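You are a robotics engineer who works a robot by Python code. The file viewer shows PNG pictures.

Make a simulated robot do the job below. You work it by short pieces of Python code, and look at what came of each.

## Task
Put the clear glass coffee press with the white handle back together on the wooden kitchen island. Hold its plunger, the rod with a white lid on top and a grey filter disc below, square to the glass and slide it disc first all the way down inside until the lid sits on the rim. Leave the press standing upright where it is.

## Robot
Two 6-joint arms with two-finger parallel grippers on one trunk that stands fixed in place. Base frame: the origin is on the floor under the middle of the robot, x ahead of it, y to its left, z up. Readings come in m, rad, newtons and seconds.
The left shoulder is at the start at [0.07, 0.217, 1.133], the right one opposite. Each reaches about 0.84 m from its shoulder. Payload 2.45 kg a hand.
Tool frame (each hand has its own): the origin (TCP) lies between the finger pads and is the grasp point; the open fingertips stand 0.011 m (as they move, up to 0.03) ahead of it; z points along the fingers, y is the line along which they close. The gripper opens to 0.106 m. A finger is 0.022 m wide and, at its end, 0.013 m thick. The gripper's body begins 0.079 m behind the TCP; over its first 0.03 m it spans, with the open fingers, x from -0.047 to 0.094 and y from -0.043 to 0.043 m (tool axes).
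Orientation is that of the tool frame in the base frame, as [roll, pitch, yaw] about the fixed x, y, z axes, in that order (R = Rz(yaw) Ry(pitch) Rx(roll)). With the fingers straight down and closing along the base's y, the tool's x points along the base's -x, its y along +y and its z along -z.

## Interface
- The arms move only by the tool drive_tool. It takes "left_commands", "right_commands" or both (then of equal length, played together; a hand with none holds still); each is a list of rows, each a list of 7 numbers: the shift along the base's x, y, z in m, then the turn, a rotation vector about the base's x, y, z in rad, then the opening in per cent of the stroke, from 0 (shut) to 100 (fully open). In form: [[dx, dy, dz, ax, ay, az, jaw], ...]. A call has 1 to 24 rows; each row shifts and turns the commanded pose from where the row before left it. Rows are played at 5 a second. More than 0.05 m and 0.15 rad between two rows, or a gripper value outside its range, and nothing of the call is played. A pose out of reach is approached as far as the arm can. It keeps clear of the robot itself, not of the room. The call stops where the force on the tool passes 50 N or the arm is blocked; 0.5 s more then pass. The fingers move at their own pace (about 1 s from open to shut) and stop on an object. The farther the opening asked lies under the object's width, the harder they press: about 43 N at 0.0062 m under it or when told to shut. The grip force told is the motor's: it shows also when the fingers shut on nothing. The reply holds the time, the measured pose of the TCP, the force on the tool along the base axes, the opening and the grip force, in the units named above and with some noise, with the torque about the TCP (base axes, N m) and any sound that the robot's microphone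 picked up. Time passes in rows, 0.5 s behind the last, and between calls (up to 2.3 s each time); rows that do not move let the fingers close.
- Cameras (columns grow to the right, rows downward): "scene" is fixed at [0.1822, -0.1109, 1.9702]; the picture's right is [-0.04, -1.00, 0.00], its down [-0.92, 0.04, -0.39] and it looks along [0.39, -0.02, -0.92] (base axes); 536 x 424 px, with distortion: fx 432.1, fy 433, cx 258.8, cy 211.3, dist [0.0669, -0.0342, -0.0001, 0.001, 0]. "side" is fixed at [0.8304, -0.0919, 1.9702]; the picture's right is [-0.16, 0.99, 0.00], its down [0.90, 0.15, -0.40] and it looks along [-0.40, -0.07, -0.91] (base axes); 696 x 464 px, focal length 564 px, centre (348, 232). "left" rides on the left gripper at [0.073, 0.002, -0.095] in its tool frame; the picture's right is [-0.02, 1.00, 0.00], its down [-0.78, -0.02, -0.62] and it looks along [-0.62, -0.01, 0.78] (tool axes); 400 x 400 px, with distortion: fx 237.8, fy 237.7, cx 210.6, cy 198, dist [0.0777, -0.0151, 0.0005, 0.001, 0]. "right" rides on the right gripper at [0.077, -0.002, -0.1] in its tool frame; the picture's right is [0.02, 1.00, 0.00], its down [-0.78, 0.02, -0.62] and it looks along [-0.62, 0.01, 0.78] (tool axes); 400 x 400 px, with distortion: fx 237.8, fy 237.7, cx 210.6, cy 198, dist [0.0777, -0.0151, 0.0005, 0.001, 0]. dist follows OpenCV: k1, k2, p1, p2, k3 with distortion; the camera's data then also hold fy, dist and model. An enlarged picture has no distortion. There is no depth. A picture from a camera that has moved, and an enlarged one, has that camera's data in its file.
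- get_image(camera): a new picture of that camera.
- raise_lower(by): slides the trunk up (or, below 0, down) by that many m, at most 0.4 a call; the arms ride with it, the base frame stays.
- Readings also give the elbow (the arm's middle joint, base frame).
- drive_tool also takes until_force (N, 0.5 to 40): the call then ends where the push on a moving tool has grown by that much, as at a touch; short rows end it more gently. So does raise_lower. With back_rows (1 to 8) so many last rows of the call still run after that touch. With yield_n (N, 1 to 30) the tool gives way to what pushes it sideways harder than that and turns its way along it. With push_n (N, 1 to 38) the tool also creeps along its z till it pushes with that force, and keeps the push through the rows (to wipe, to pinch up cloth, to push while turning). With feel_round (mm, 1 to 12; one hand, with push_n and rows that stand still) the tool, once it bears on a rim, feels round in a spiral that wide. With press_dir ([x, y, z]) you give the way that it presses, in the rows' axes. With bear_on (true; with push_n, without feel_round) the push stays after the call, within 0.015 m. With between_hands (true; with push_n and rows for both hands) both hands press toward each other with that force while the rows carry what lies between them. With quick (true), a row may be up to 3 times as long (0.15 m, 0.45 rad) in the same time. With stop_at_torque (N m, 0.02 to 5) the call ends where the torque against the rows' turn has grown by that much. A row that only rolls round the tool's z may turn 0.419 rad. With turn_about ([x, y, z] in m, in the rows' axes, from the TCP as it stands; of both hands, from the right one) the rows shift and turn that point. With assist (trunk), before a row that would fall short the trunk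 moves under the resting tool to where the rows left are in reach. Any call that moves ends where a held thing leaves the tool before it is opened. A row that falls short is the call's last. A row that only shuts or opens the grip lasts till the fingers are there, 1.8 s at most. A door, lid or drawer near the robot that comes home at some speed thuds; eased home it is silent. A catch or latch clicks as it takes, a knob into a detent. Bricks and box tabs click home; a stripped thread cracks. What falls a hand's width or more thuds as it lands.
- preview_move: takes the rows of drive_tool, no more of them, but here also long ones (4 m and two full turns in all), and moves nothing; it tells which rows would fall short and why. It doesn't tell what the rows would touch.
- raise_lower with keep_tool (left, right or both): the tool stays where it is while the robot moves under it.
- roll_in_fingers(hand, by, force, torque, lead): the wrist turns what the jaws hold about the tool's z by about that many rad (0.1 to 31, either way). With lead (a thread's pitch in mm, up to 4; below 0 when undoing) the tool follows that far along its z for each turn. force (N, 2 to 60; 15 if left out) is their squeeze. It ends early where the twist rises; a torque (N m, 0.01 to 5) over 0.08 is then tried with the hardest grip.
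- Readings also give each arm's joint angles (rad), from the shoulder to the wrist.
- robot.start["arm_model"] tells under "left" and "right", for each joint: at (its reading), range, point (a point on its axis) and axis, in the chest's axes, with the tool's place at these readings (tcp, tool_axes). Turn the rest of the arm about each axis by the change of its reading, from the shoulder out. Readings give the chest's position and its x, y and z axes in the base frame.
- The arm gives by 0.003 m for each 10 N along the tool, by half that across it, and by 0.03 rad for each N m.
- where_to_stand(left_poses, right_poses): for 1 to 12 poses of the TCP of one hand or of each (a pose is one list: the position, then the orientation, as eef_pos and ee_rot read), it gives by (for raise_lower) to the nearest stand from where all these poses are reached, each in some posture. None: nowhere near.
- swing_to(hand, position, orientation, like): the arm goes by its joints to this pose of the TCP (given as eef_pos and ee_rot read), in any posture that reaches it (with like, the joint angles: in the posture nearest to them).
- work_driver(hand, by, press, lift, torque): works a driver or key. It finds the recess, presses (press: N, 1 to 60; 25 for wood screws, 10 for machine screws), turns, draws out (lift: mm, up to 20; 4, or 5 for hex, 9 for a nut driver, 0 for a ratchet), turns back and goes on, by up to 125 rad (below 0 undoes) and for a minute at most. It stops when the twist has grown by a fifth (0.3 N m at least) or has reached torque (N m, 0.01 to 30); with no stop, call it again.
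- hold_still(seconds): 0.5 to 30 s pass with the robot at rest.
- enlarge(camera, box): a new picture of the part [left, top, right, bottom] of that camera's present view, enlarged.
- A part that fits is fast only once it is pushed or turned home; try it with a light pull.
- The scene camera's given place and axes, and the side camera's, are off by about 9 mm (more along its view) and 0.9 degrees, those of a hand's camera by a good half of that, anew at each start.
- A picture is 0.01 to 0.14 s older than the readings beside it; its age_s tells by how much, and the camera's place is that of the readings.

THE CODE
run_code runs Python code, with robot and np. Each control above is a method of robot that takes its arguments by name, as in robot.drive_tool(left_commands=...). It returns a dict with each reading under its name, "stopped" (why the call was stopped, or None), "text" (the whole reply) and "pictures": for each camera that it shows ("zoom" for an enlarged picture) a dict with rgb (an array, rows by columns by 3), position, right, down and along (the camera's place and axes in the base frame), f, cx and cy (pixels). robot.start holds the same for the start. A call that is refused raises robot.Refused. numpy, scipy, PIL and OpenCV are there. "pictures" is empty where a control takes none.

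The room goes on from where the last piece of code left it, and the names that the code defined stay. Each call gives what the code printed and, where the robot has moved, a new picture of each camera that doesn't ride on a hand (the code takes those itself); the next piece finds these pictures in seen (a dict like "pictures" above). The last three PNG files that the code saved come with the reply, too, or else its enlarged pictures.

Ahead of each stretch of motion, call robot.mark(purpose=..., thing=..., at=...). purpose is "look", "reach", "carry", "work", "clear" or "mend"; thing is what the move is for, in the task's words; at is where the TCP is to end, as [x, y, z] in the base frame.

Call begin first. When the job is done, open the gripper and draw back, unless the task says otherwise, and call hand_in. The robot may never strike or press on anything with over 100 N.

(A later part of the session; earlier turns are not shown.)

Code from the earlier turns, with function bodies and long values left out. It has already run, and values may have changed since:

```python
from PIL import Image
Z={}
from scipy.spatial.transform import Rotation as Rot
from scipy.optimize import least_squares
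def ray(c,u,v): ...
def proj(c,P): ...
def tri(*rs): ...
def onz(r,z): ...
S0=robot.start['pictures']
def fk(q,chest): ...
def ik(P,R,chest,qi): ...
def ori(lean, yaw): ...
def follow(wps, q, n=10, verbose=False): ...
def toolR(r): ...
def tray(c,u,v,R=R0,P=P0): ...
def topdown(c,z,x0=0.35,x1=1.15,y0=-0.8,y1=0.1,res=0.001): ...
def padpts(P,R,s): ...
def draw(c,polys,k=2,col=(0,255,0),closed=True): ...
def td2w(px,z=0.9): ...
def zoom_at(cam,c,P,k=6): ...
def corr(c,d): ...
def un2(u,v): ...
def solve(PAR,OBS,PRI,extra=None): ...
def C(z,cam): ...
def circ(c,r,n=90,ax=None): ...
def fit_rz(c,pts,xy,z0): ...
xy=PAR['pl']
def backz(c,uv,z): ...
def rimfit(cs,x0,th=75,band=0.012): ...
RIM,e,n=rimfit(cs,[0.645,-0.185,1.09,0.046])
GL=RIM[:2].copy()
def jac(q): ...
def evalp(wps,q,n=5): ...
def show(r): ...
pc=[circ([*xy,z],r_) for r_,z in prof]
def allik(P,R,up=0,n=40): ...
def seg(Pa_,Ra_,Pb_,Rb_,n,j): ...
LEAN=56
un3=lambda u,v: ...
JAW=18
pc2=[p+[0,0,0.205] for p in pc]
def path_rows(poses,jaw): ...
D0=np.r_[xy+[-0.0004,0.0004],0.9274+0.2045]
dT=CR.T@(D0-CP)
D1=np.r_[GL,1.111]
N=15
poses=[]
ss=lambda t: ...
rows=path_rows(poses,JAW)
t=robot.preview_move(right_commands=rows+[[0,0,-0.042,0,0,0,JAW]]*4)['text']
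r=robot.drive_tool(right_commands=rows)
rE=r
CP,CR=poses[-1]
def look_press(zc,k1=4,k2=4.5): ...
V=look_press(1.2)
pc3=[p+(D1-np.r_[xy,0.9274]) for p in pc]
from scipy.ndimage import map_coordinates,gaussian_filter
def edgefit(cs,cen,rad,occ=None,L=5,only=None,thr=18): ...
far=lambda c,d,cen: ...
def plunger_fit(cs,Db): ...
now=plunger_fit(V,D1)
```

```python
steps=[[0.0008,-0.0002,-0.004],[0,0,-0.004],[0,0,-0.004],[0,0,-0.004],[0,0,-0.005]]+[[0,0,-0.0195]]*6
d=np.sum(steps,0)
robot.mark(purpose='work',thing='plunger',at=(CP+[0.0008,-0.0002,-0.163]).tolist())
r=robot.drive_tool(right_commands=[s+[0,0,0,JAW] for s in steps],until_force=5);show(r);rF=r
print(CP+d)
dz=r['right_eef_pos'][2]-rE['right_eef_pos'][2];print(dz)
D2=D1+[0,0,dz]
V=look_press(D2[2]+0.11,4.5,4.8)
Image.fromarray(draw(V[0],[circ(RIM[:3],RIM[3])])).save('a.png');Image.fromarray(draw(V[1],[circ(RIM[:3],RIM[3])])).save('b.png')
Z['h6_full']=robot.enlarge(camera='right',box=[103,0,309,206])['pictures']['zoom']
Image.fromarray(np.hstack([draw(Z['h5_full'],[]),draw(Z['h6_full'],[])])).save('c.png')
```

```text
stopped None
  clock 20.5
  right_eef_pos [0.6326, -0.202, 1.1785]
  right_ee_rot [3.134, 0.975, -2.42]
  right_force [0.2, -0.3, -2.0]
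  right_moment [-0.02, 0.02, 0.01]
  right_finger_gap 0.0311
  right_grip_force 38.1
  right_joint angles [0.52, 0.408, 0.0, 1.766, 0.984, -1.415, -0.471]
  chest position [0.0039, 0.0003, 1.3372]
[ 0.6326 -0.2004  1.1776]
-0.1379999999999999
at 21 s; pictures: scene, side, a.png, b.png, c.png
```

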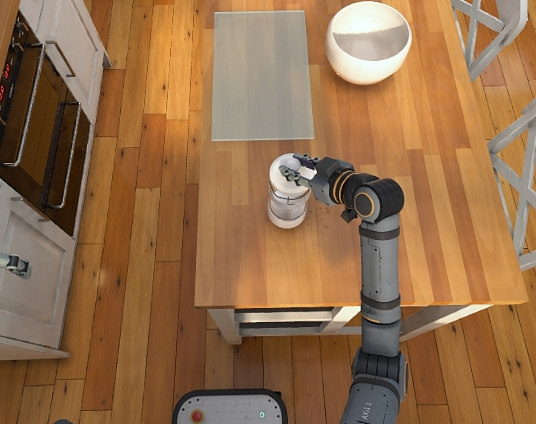

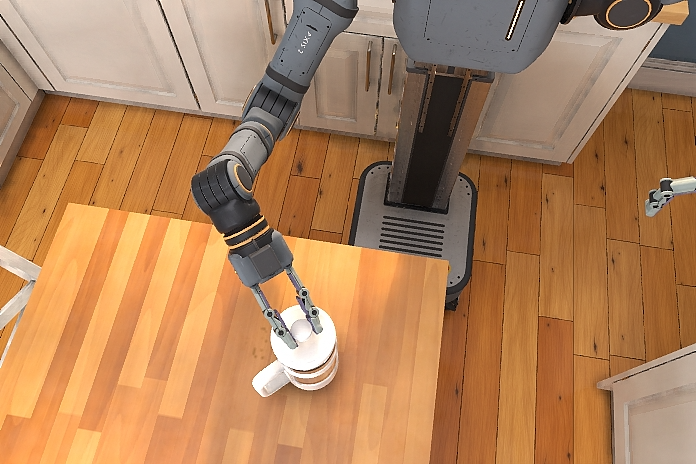

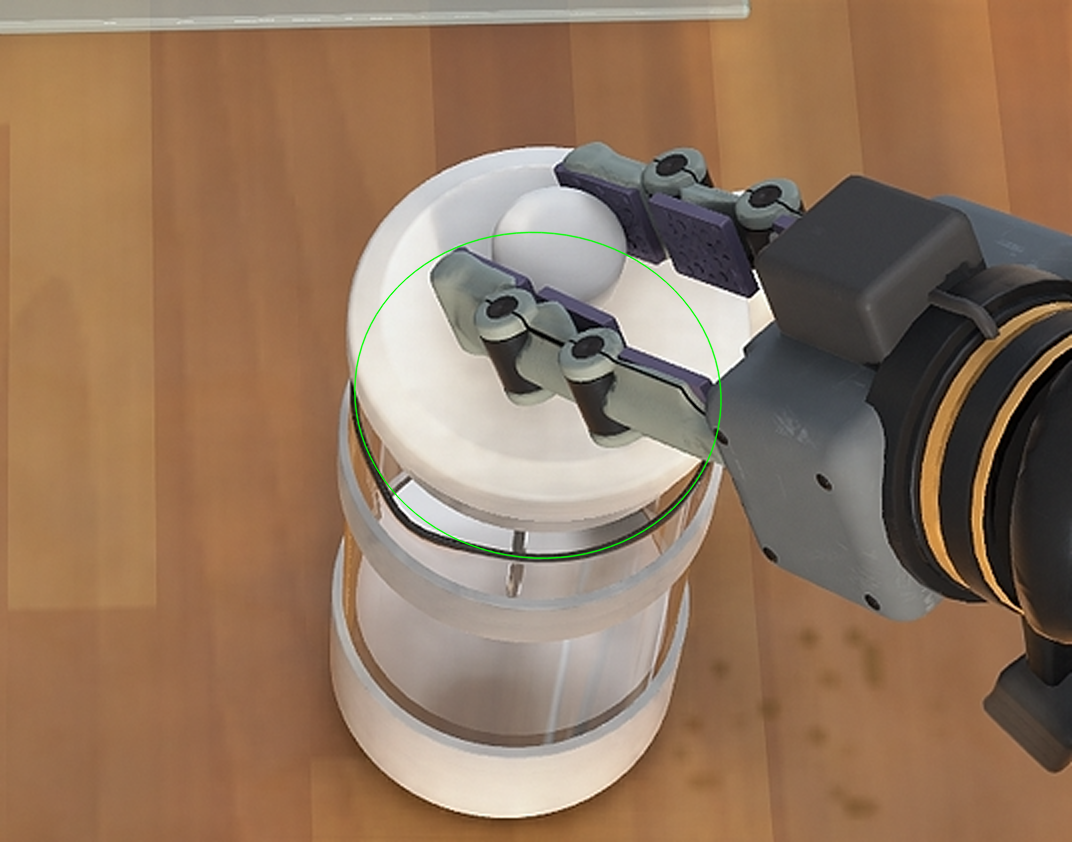

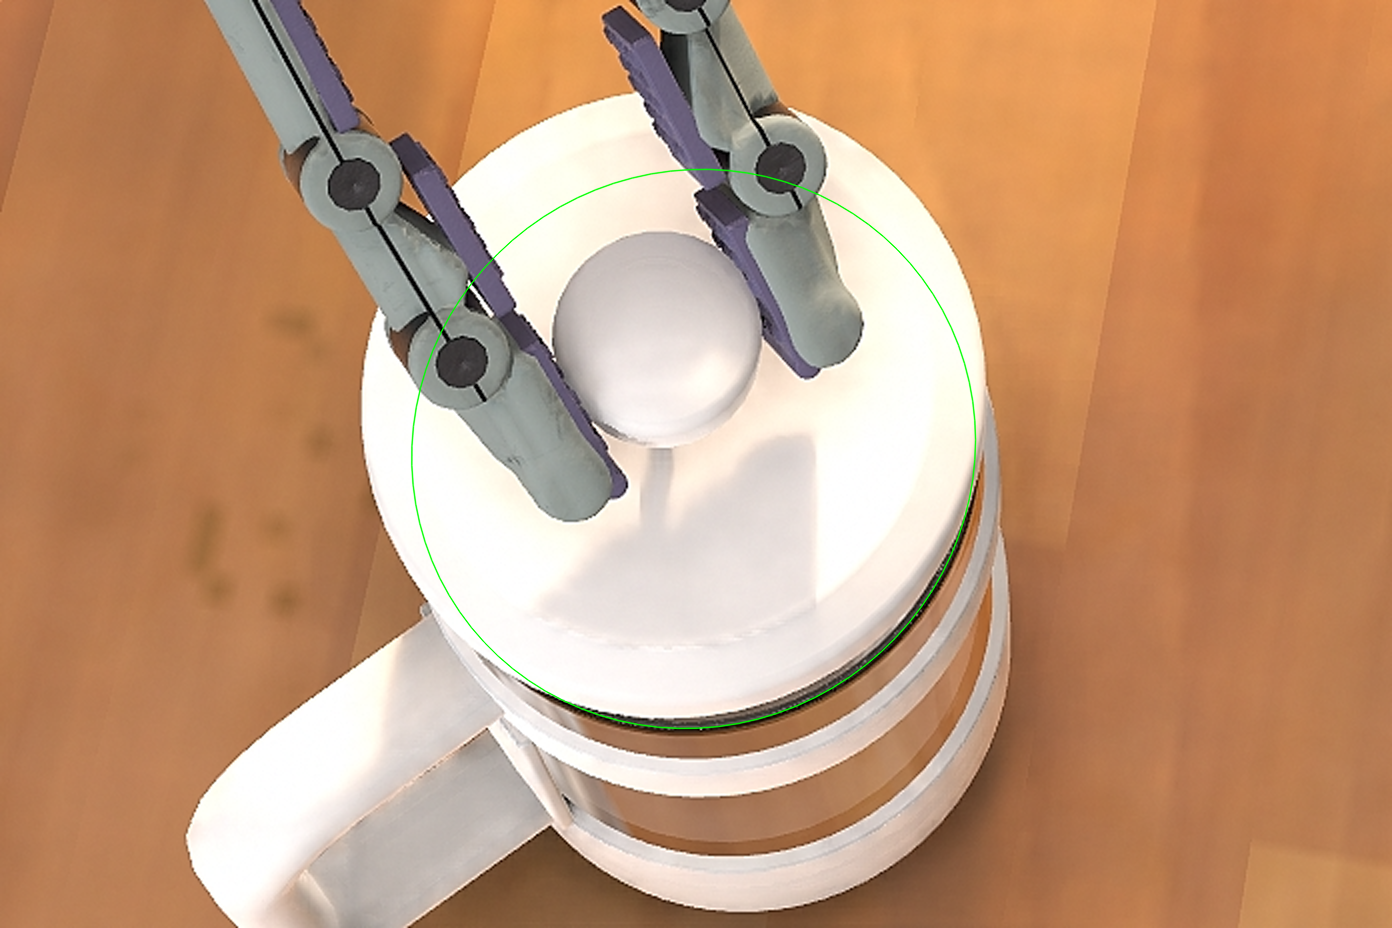

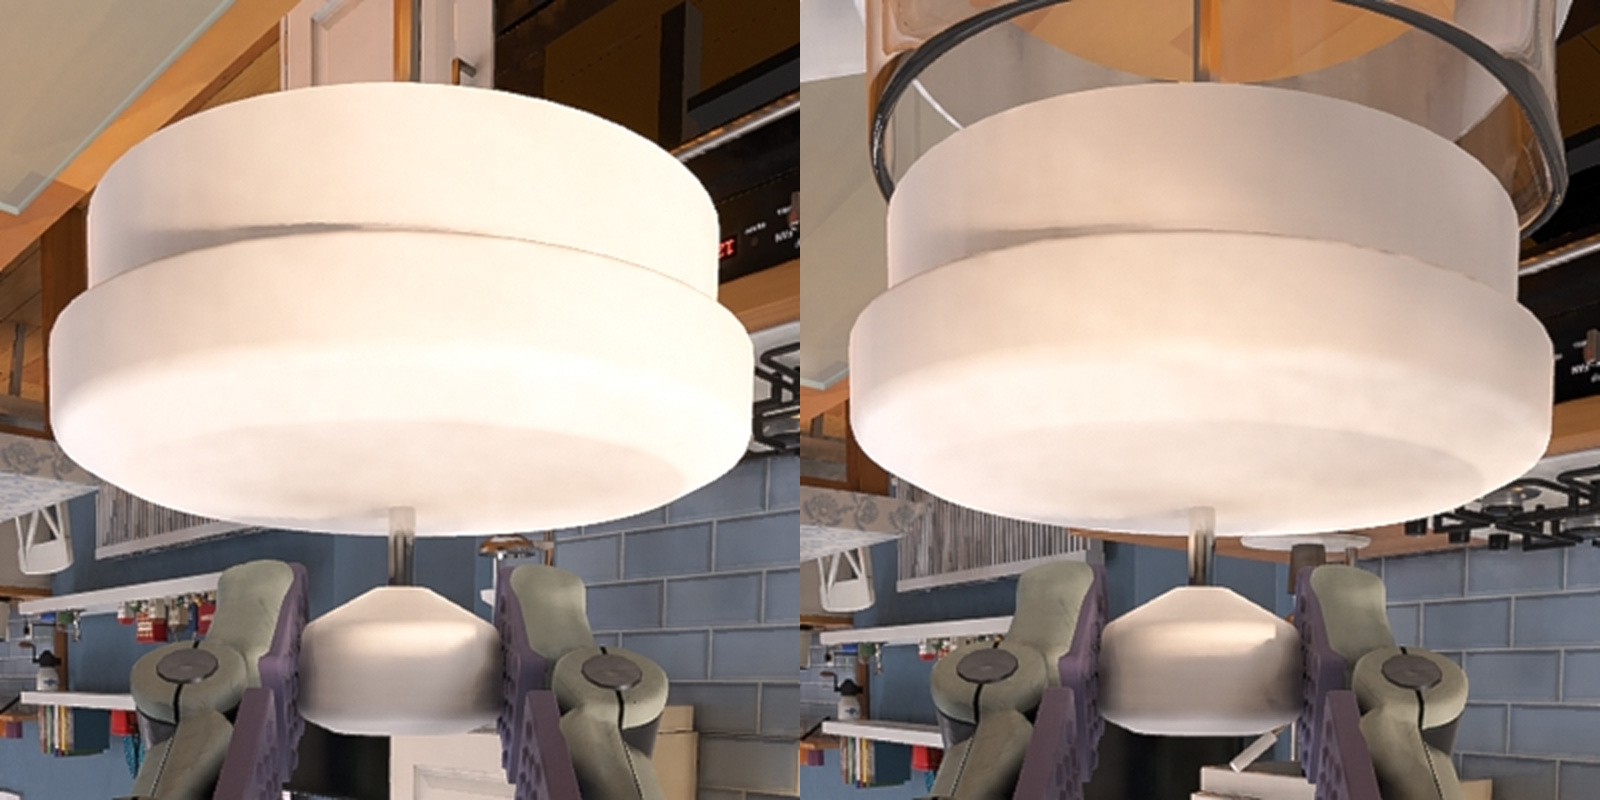

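```python
CP=CP+d
b=edgefit(V,D2+[0,0,0.1626],0.0487,None,only=far);print(b,b[0][:3]-RIM[:3])
off=np.clip(RIM[:2]-b[0][:2],-0.001,0.001);print(off)
steps=[[float(off[0]),float(off[1]),-0.004]]+[[0,0,-0.004]]*4+[[0,0,-0.0015]]*8
robot.mark(purpose='work',thing='plunger',at=(CP+[*off,-0.025]).tolist())
r=robot.drive_tool(right_commands=[s+[0,0,0,JAW] for s in steps],until_force=5);show(r);rG=r;print(r['text'][:300])
dz=r['right_eef_pos'][2]-rE['right_eef_pos'][2];print(dz)
D3=D1+[0,0,dz]
V=look_press(D3[2]+0.11,4.5,4.8)
b=edgefit(V,D3+[0,0,0.1626],0.0487,None,only=far);print(b,b[0][:3]-RIM[:3])
Image.fromarray(draw(V[0],[])).save('a.png')
Z['h7_full']=robot.enlarge(camera='right',box=[103,0,309,206])['pictures']['zoom']
Image.fromarray(draw(Z['h7_full'],[],3)).save('c.png')
```

```text
(array([ 0.6414, -0.1921,  1.136 ,  0.0489]), np.float64(5.293419949114683e-05), [34, 42]) [ 0.0003 -0.0007  0.0367]
[-0.0003  0.0007]
stopped stopped in row 11 (right hand): the force on the tool changed by as much as was asked; the commanded pose now lies on the row's line, as far along as the tool got
  clock 23.2
  right_eef_pos [0.6322, -0.2004, 1.1532]
  right_ee_rot [3.139, 0.98, -2.416]
  right_force [-0.5, -0.2, 2.2]
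  right_moment [0.02, -0.08, 0.0]
  right_finger_gap 0.0311
  right_grip_force 38.0
  right_joint angles [0.468, 0.398, 0.0, 1.758, 0.977, -1.367, -0.511]
  chest position [0.0033, -0.0004, 1.3363]
clock: 23.2
left_eef_pos: [0.4027, 0.3388, 1.253]
left_ee_rot: [-3.141, -0.002, -3.14]
left_force: [-0.8, 0.1, 0.0]
left_moment: [0.02, -0.02, -0.02]
left_finger_gap: 0.1059
left_grip_force: 0.0
left_joint angles: [0.01, 2.398, 0.0, 2.04, 2.344, -1.239, 0.33]
left_elbow: [0.1013, 0.4186, 1.5578]
rig
-0.1633
(array([ 0.641 , -0.1906,  1.1117,  0.0488]), np.float64(5.826001036118161e-05), [42, 44]) [-0.0001  0.0008  0.0124]
at 23 s; pictures: scene, side, a.png, c.png
```

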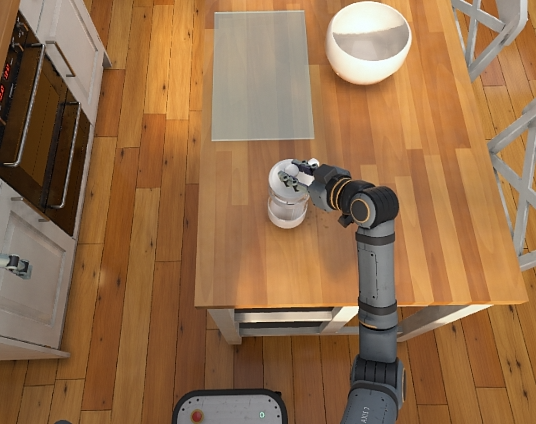

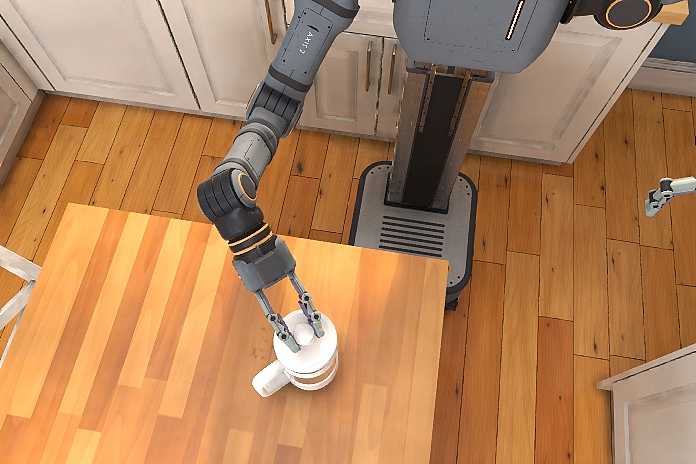

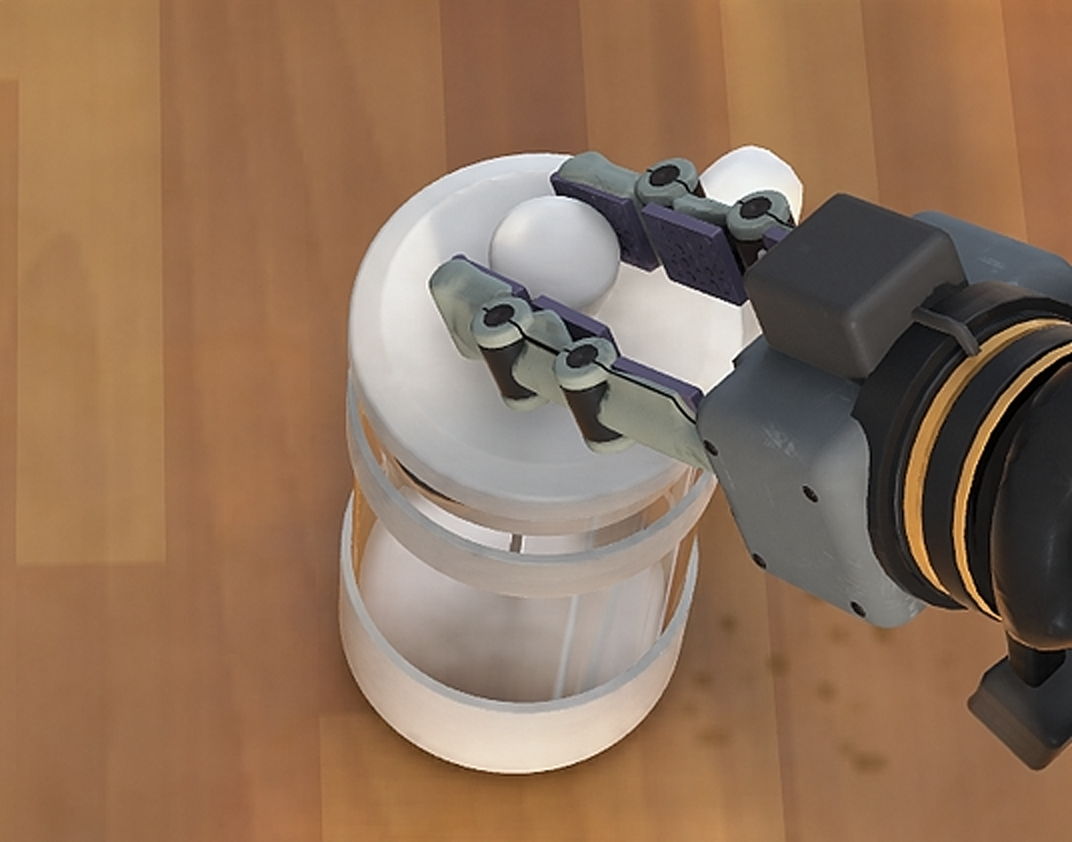

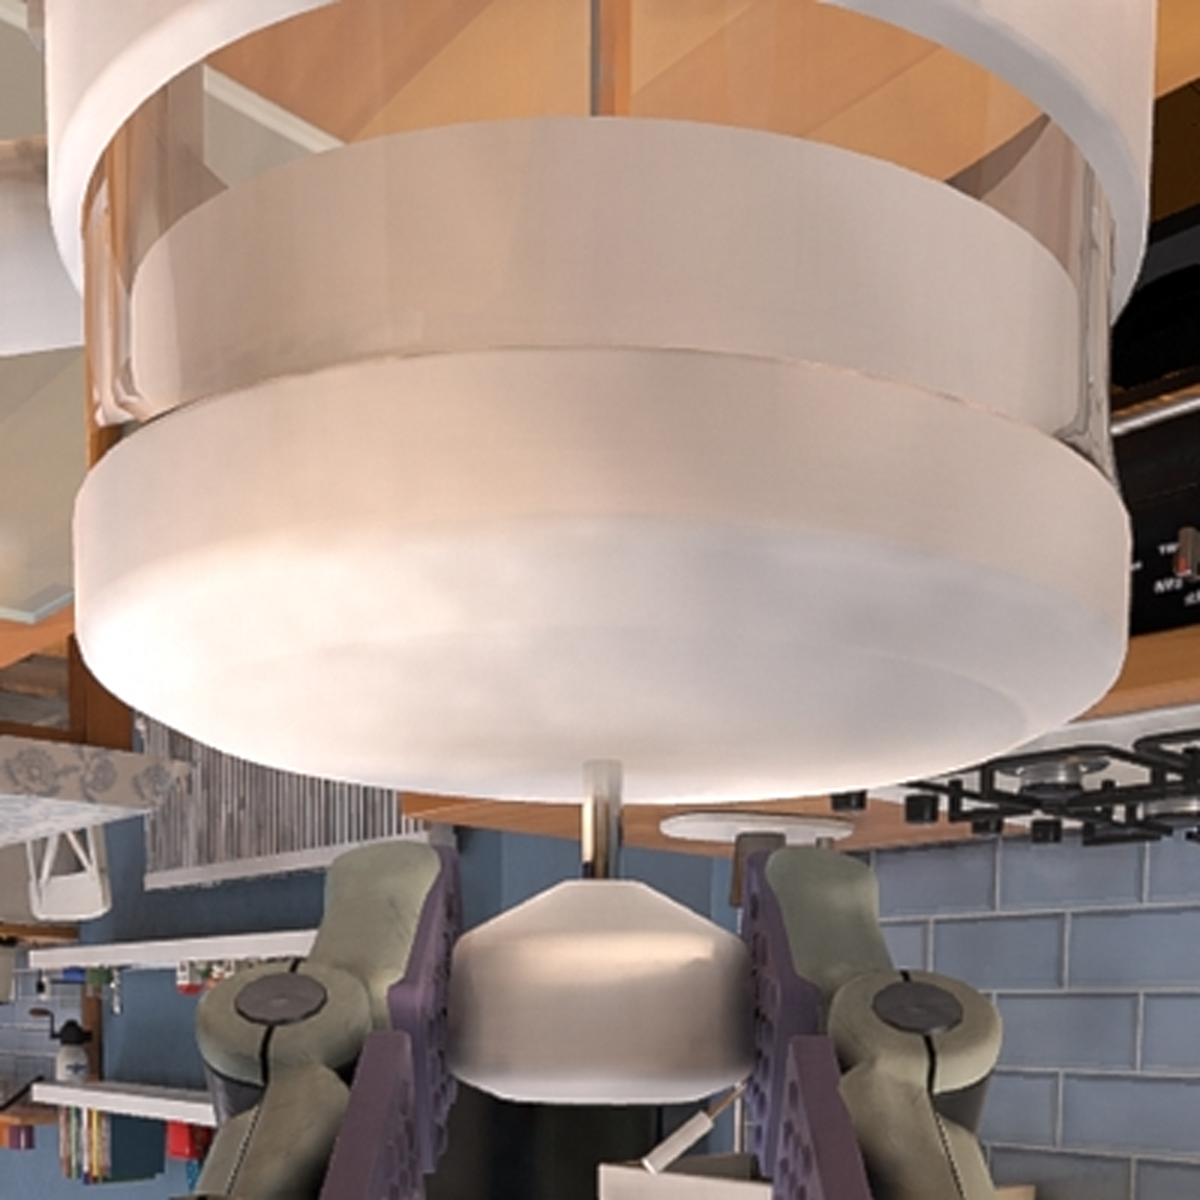

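```python
Pn=np.array(rG['right_eef_pos']);bk=-CR[:,2]
rows=[[0,0,0,0,0,0,50]]+[[*map(float,bk*s),0,0,0,j] for s,j in [(0.008,65),(0.018,80),(0.03,100),(0.035,100),(0.028,100),(0.012,100)]]
t=robot.preview_move(right_commands=rows)['text'];print(t);assert t.startswith('every')
robot.mark(purpose='clear',thing='plunger',at=(Pn+bk*0.131).tolist())
r=robot.drive_tool(right_commands=rows);show(r);print([l for l in r['text'].split('\n') if 'sound' in l or 'heard' in l])
V=look_press(1.05,4.5,4.8)
b=edgefit(V,D3+[0,0,0.1626],0.0487,None,only=far);print(b,b[0][:3]-RIM[:3])
Image.fromarray(draw(V[0],[])).save('a.png');Image.fromarray(draw(V[1],[])).save('b.png')
Image.fromarray(draw(robot.enlarge(camera='right',box=[113,0,299,186])['pictures']['zoom'],[],2)).save('c.png')
```

```text
every row is in reach
stopped None
  clock 25.6
  right_eef_pos [0.5534, -0.2733, 1.2285]
  right_ee_rot [3.133, 0.977, -2.417]
  right_force [0.4, 0.0, 0.0]
  right_moment [-0.01, -0.03, 0.01]
  right_finger_gap 0.1056
  right_grip_force 0.0
  right_joint angles [0.276, 1.14, 0.0, 1.99, 1.581, -1.061, -0.325]
  chest position [0.0029, -0.0009, 1.3363]
[]
(array([ 0.641 , -0.1906,  1.1117,  0.0488]), np.float64(4.91317286263164e-05), [51, 57]) [-0.0001  0.0008  0.0125]
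at 26 s; pictures: scene, side, a.png, b.png, c.png
```

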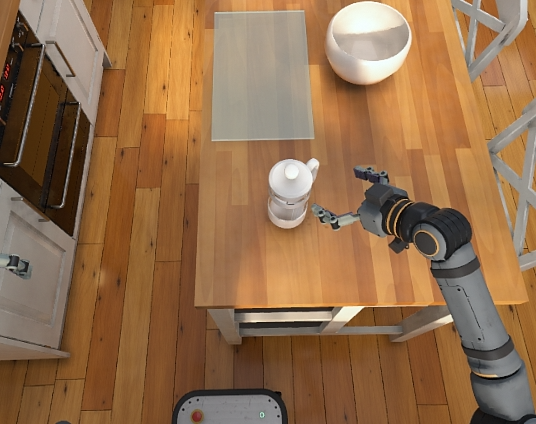

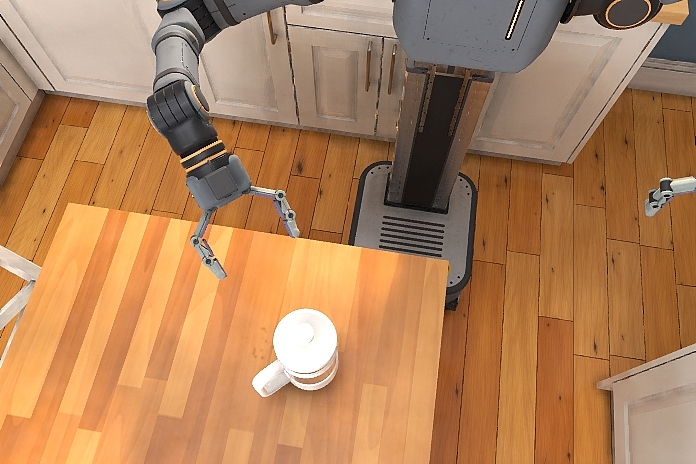

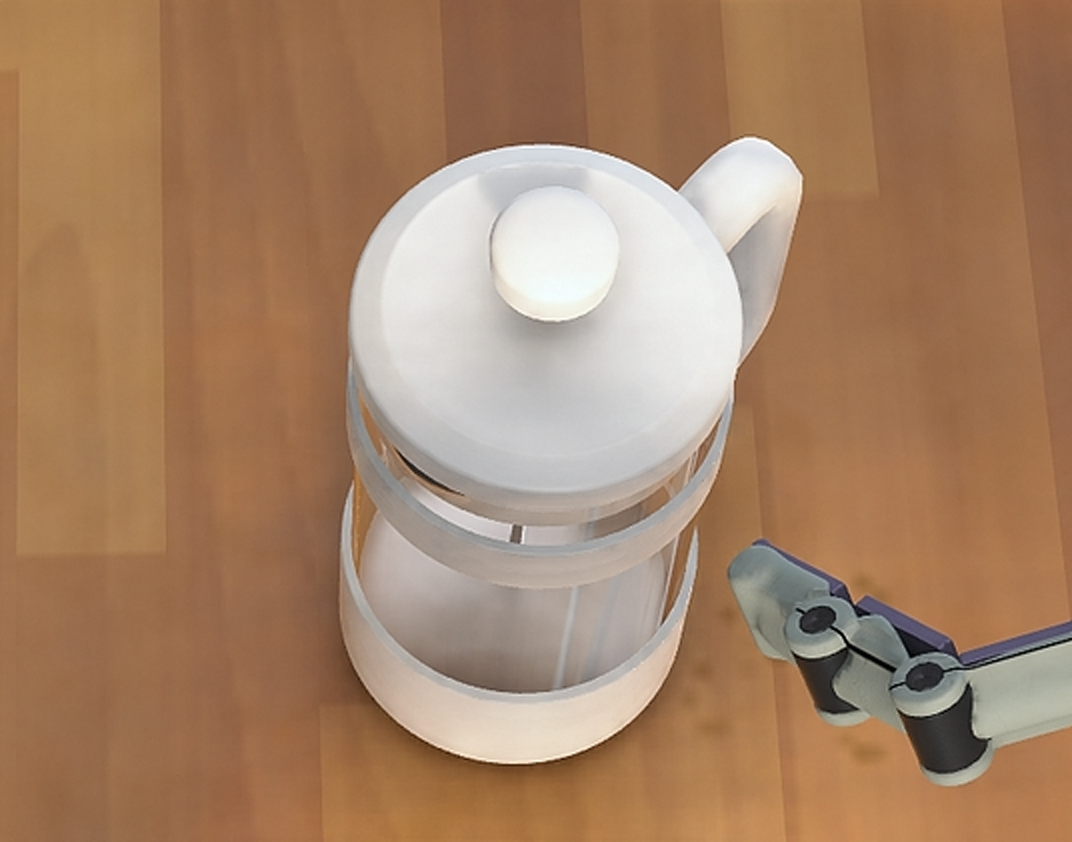

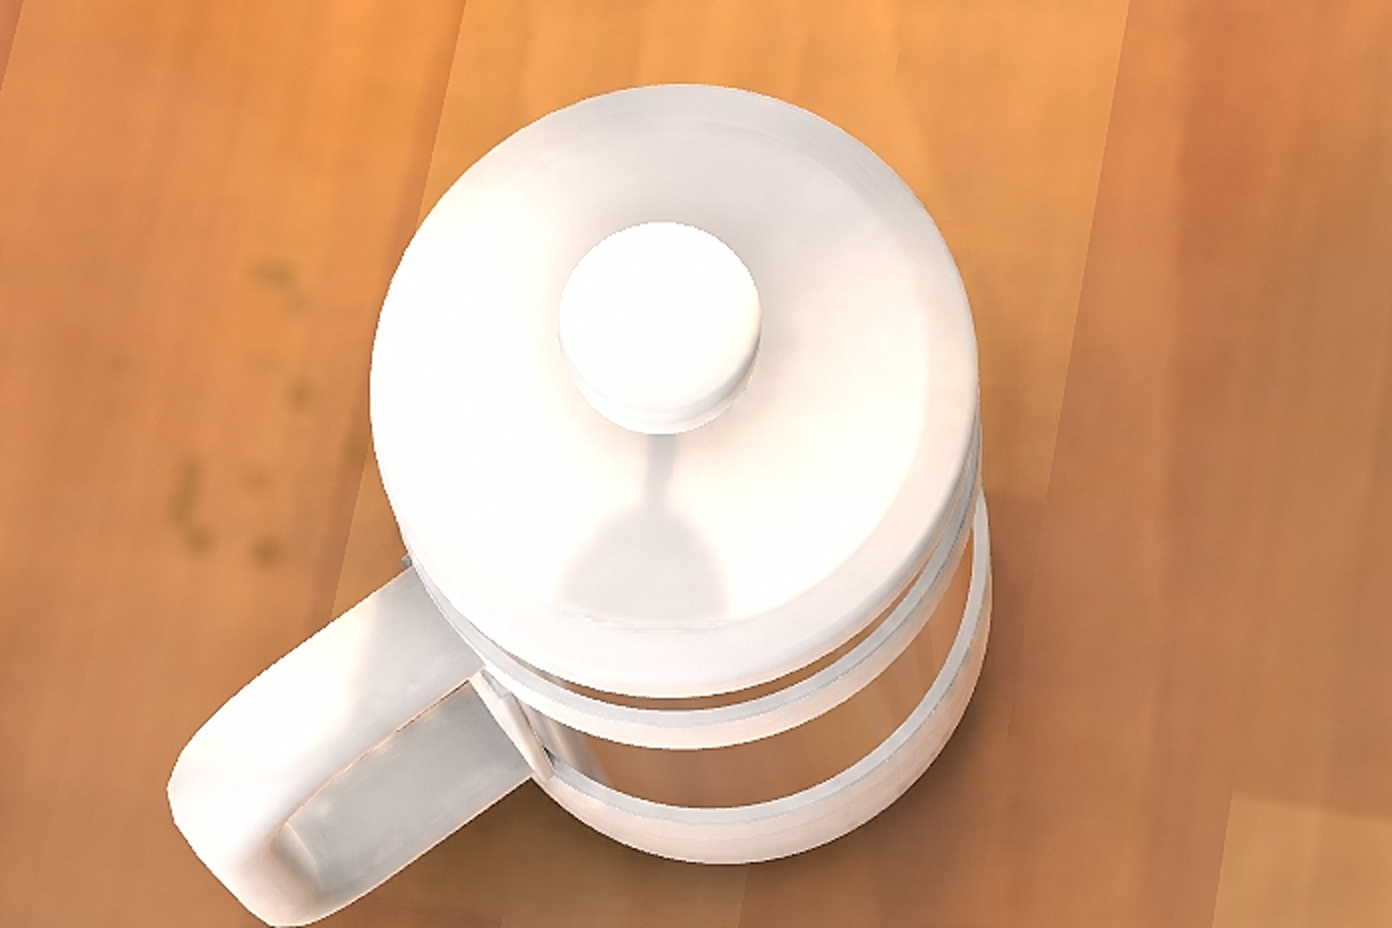

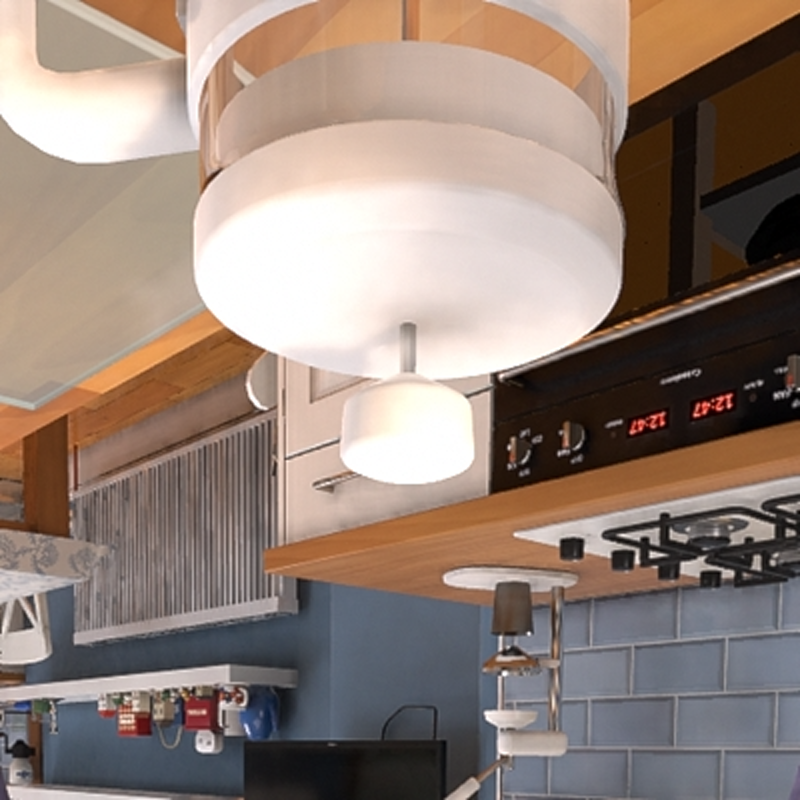

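Request:
hand_in()

```text
Handed in.
```

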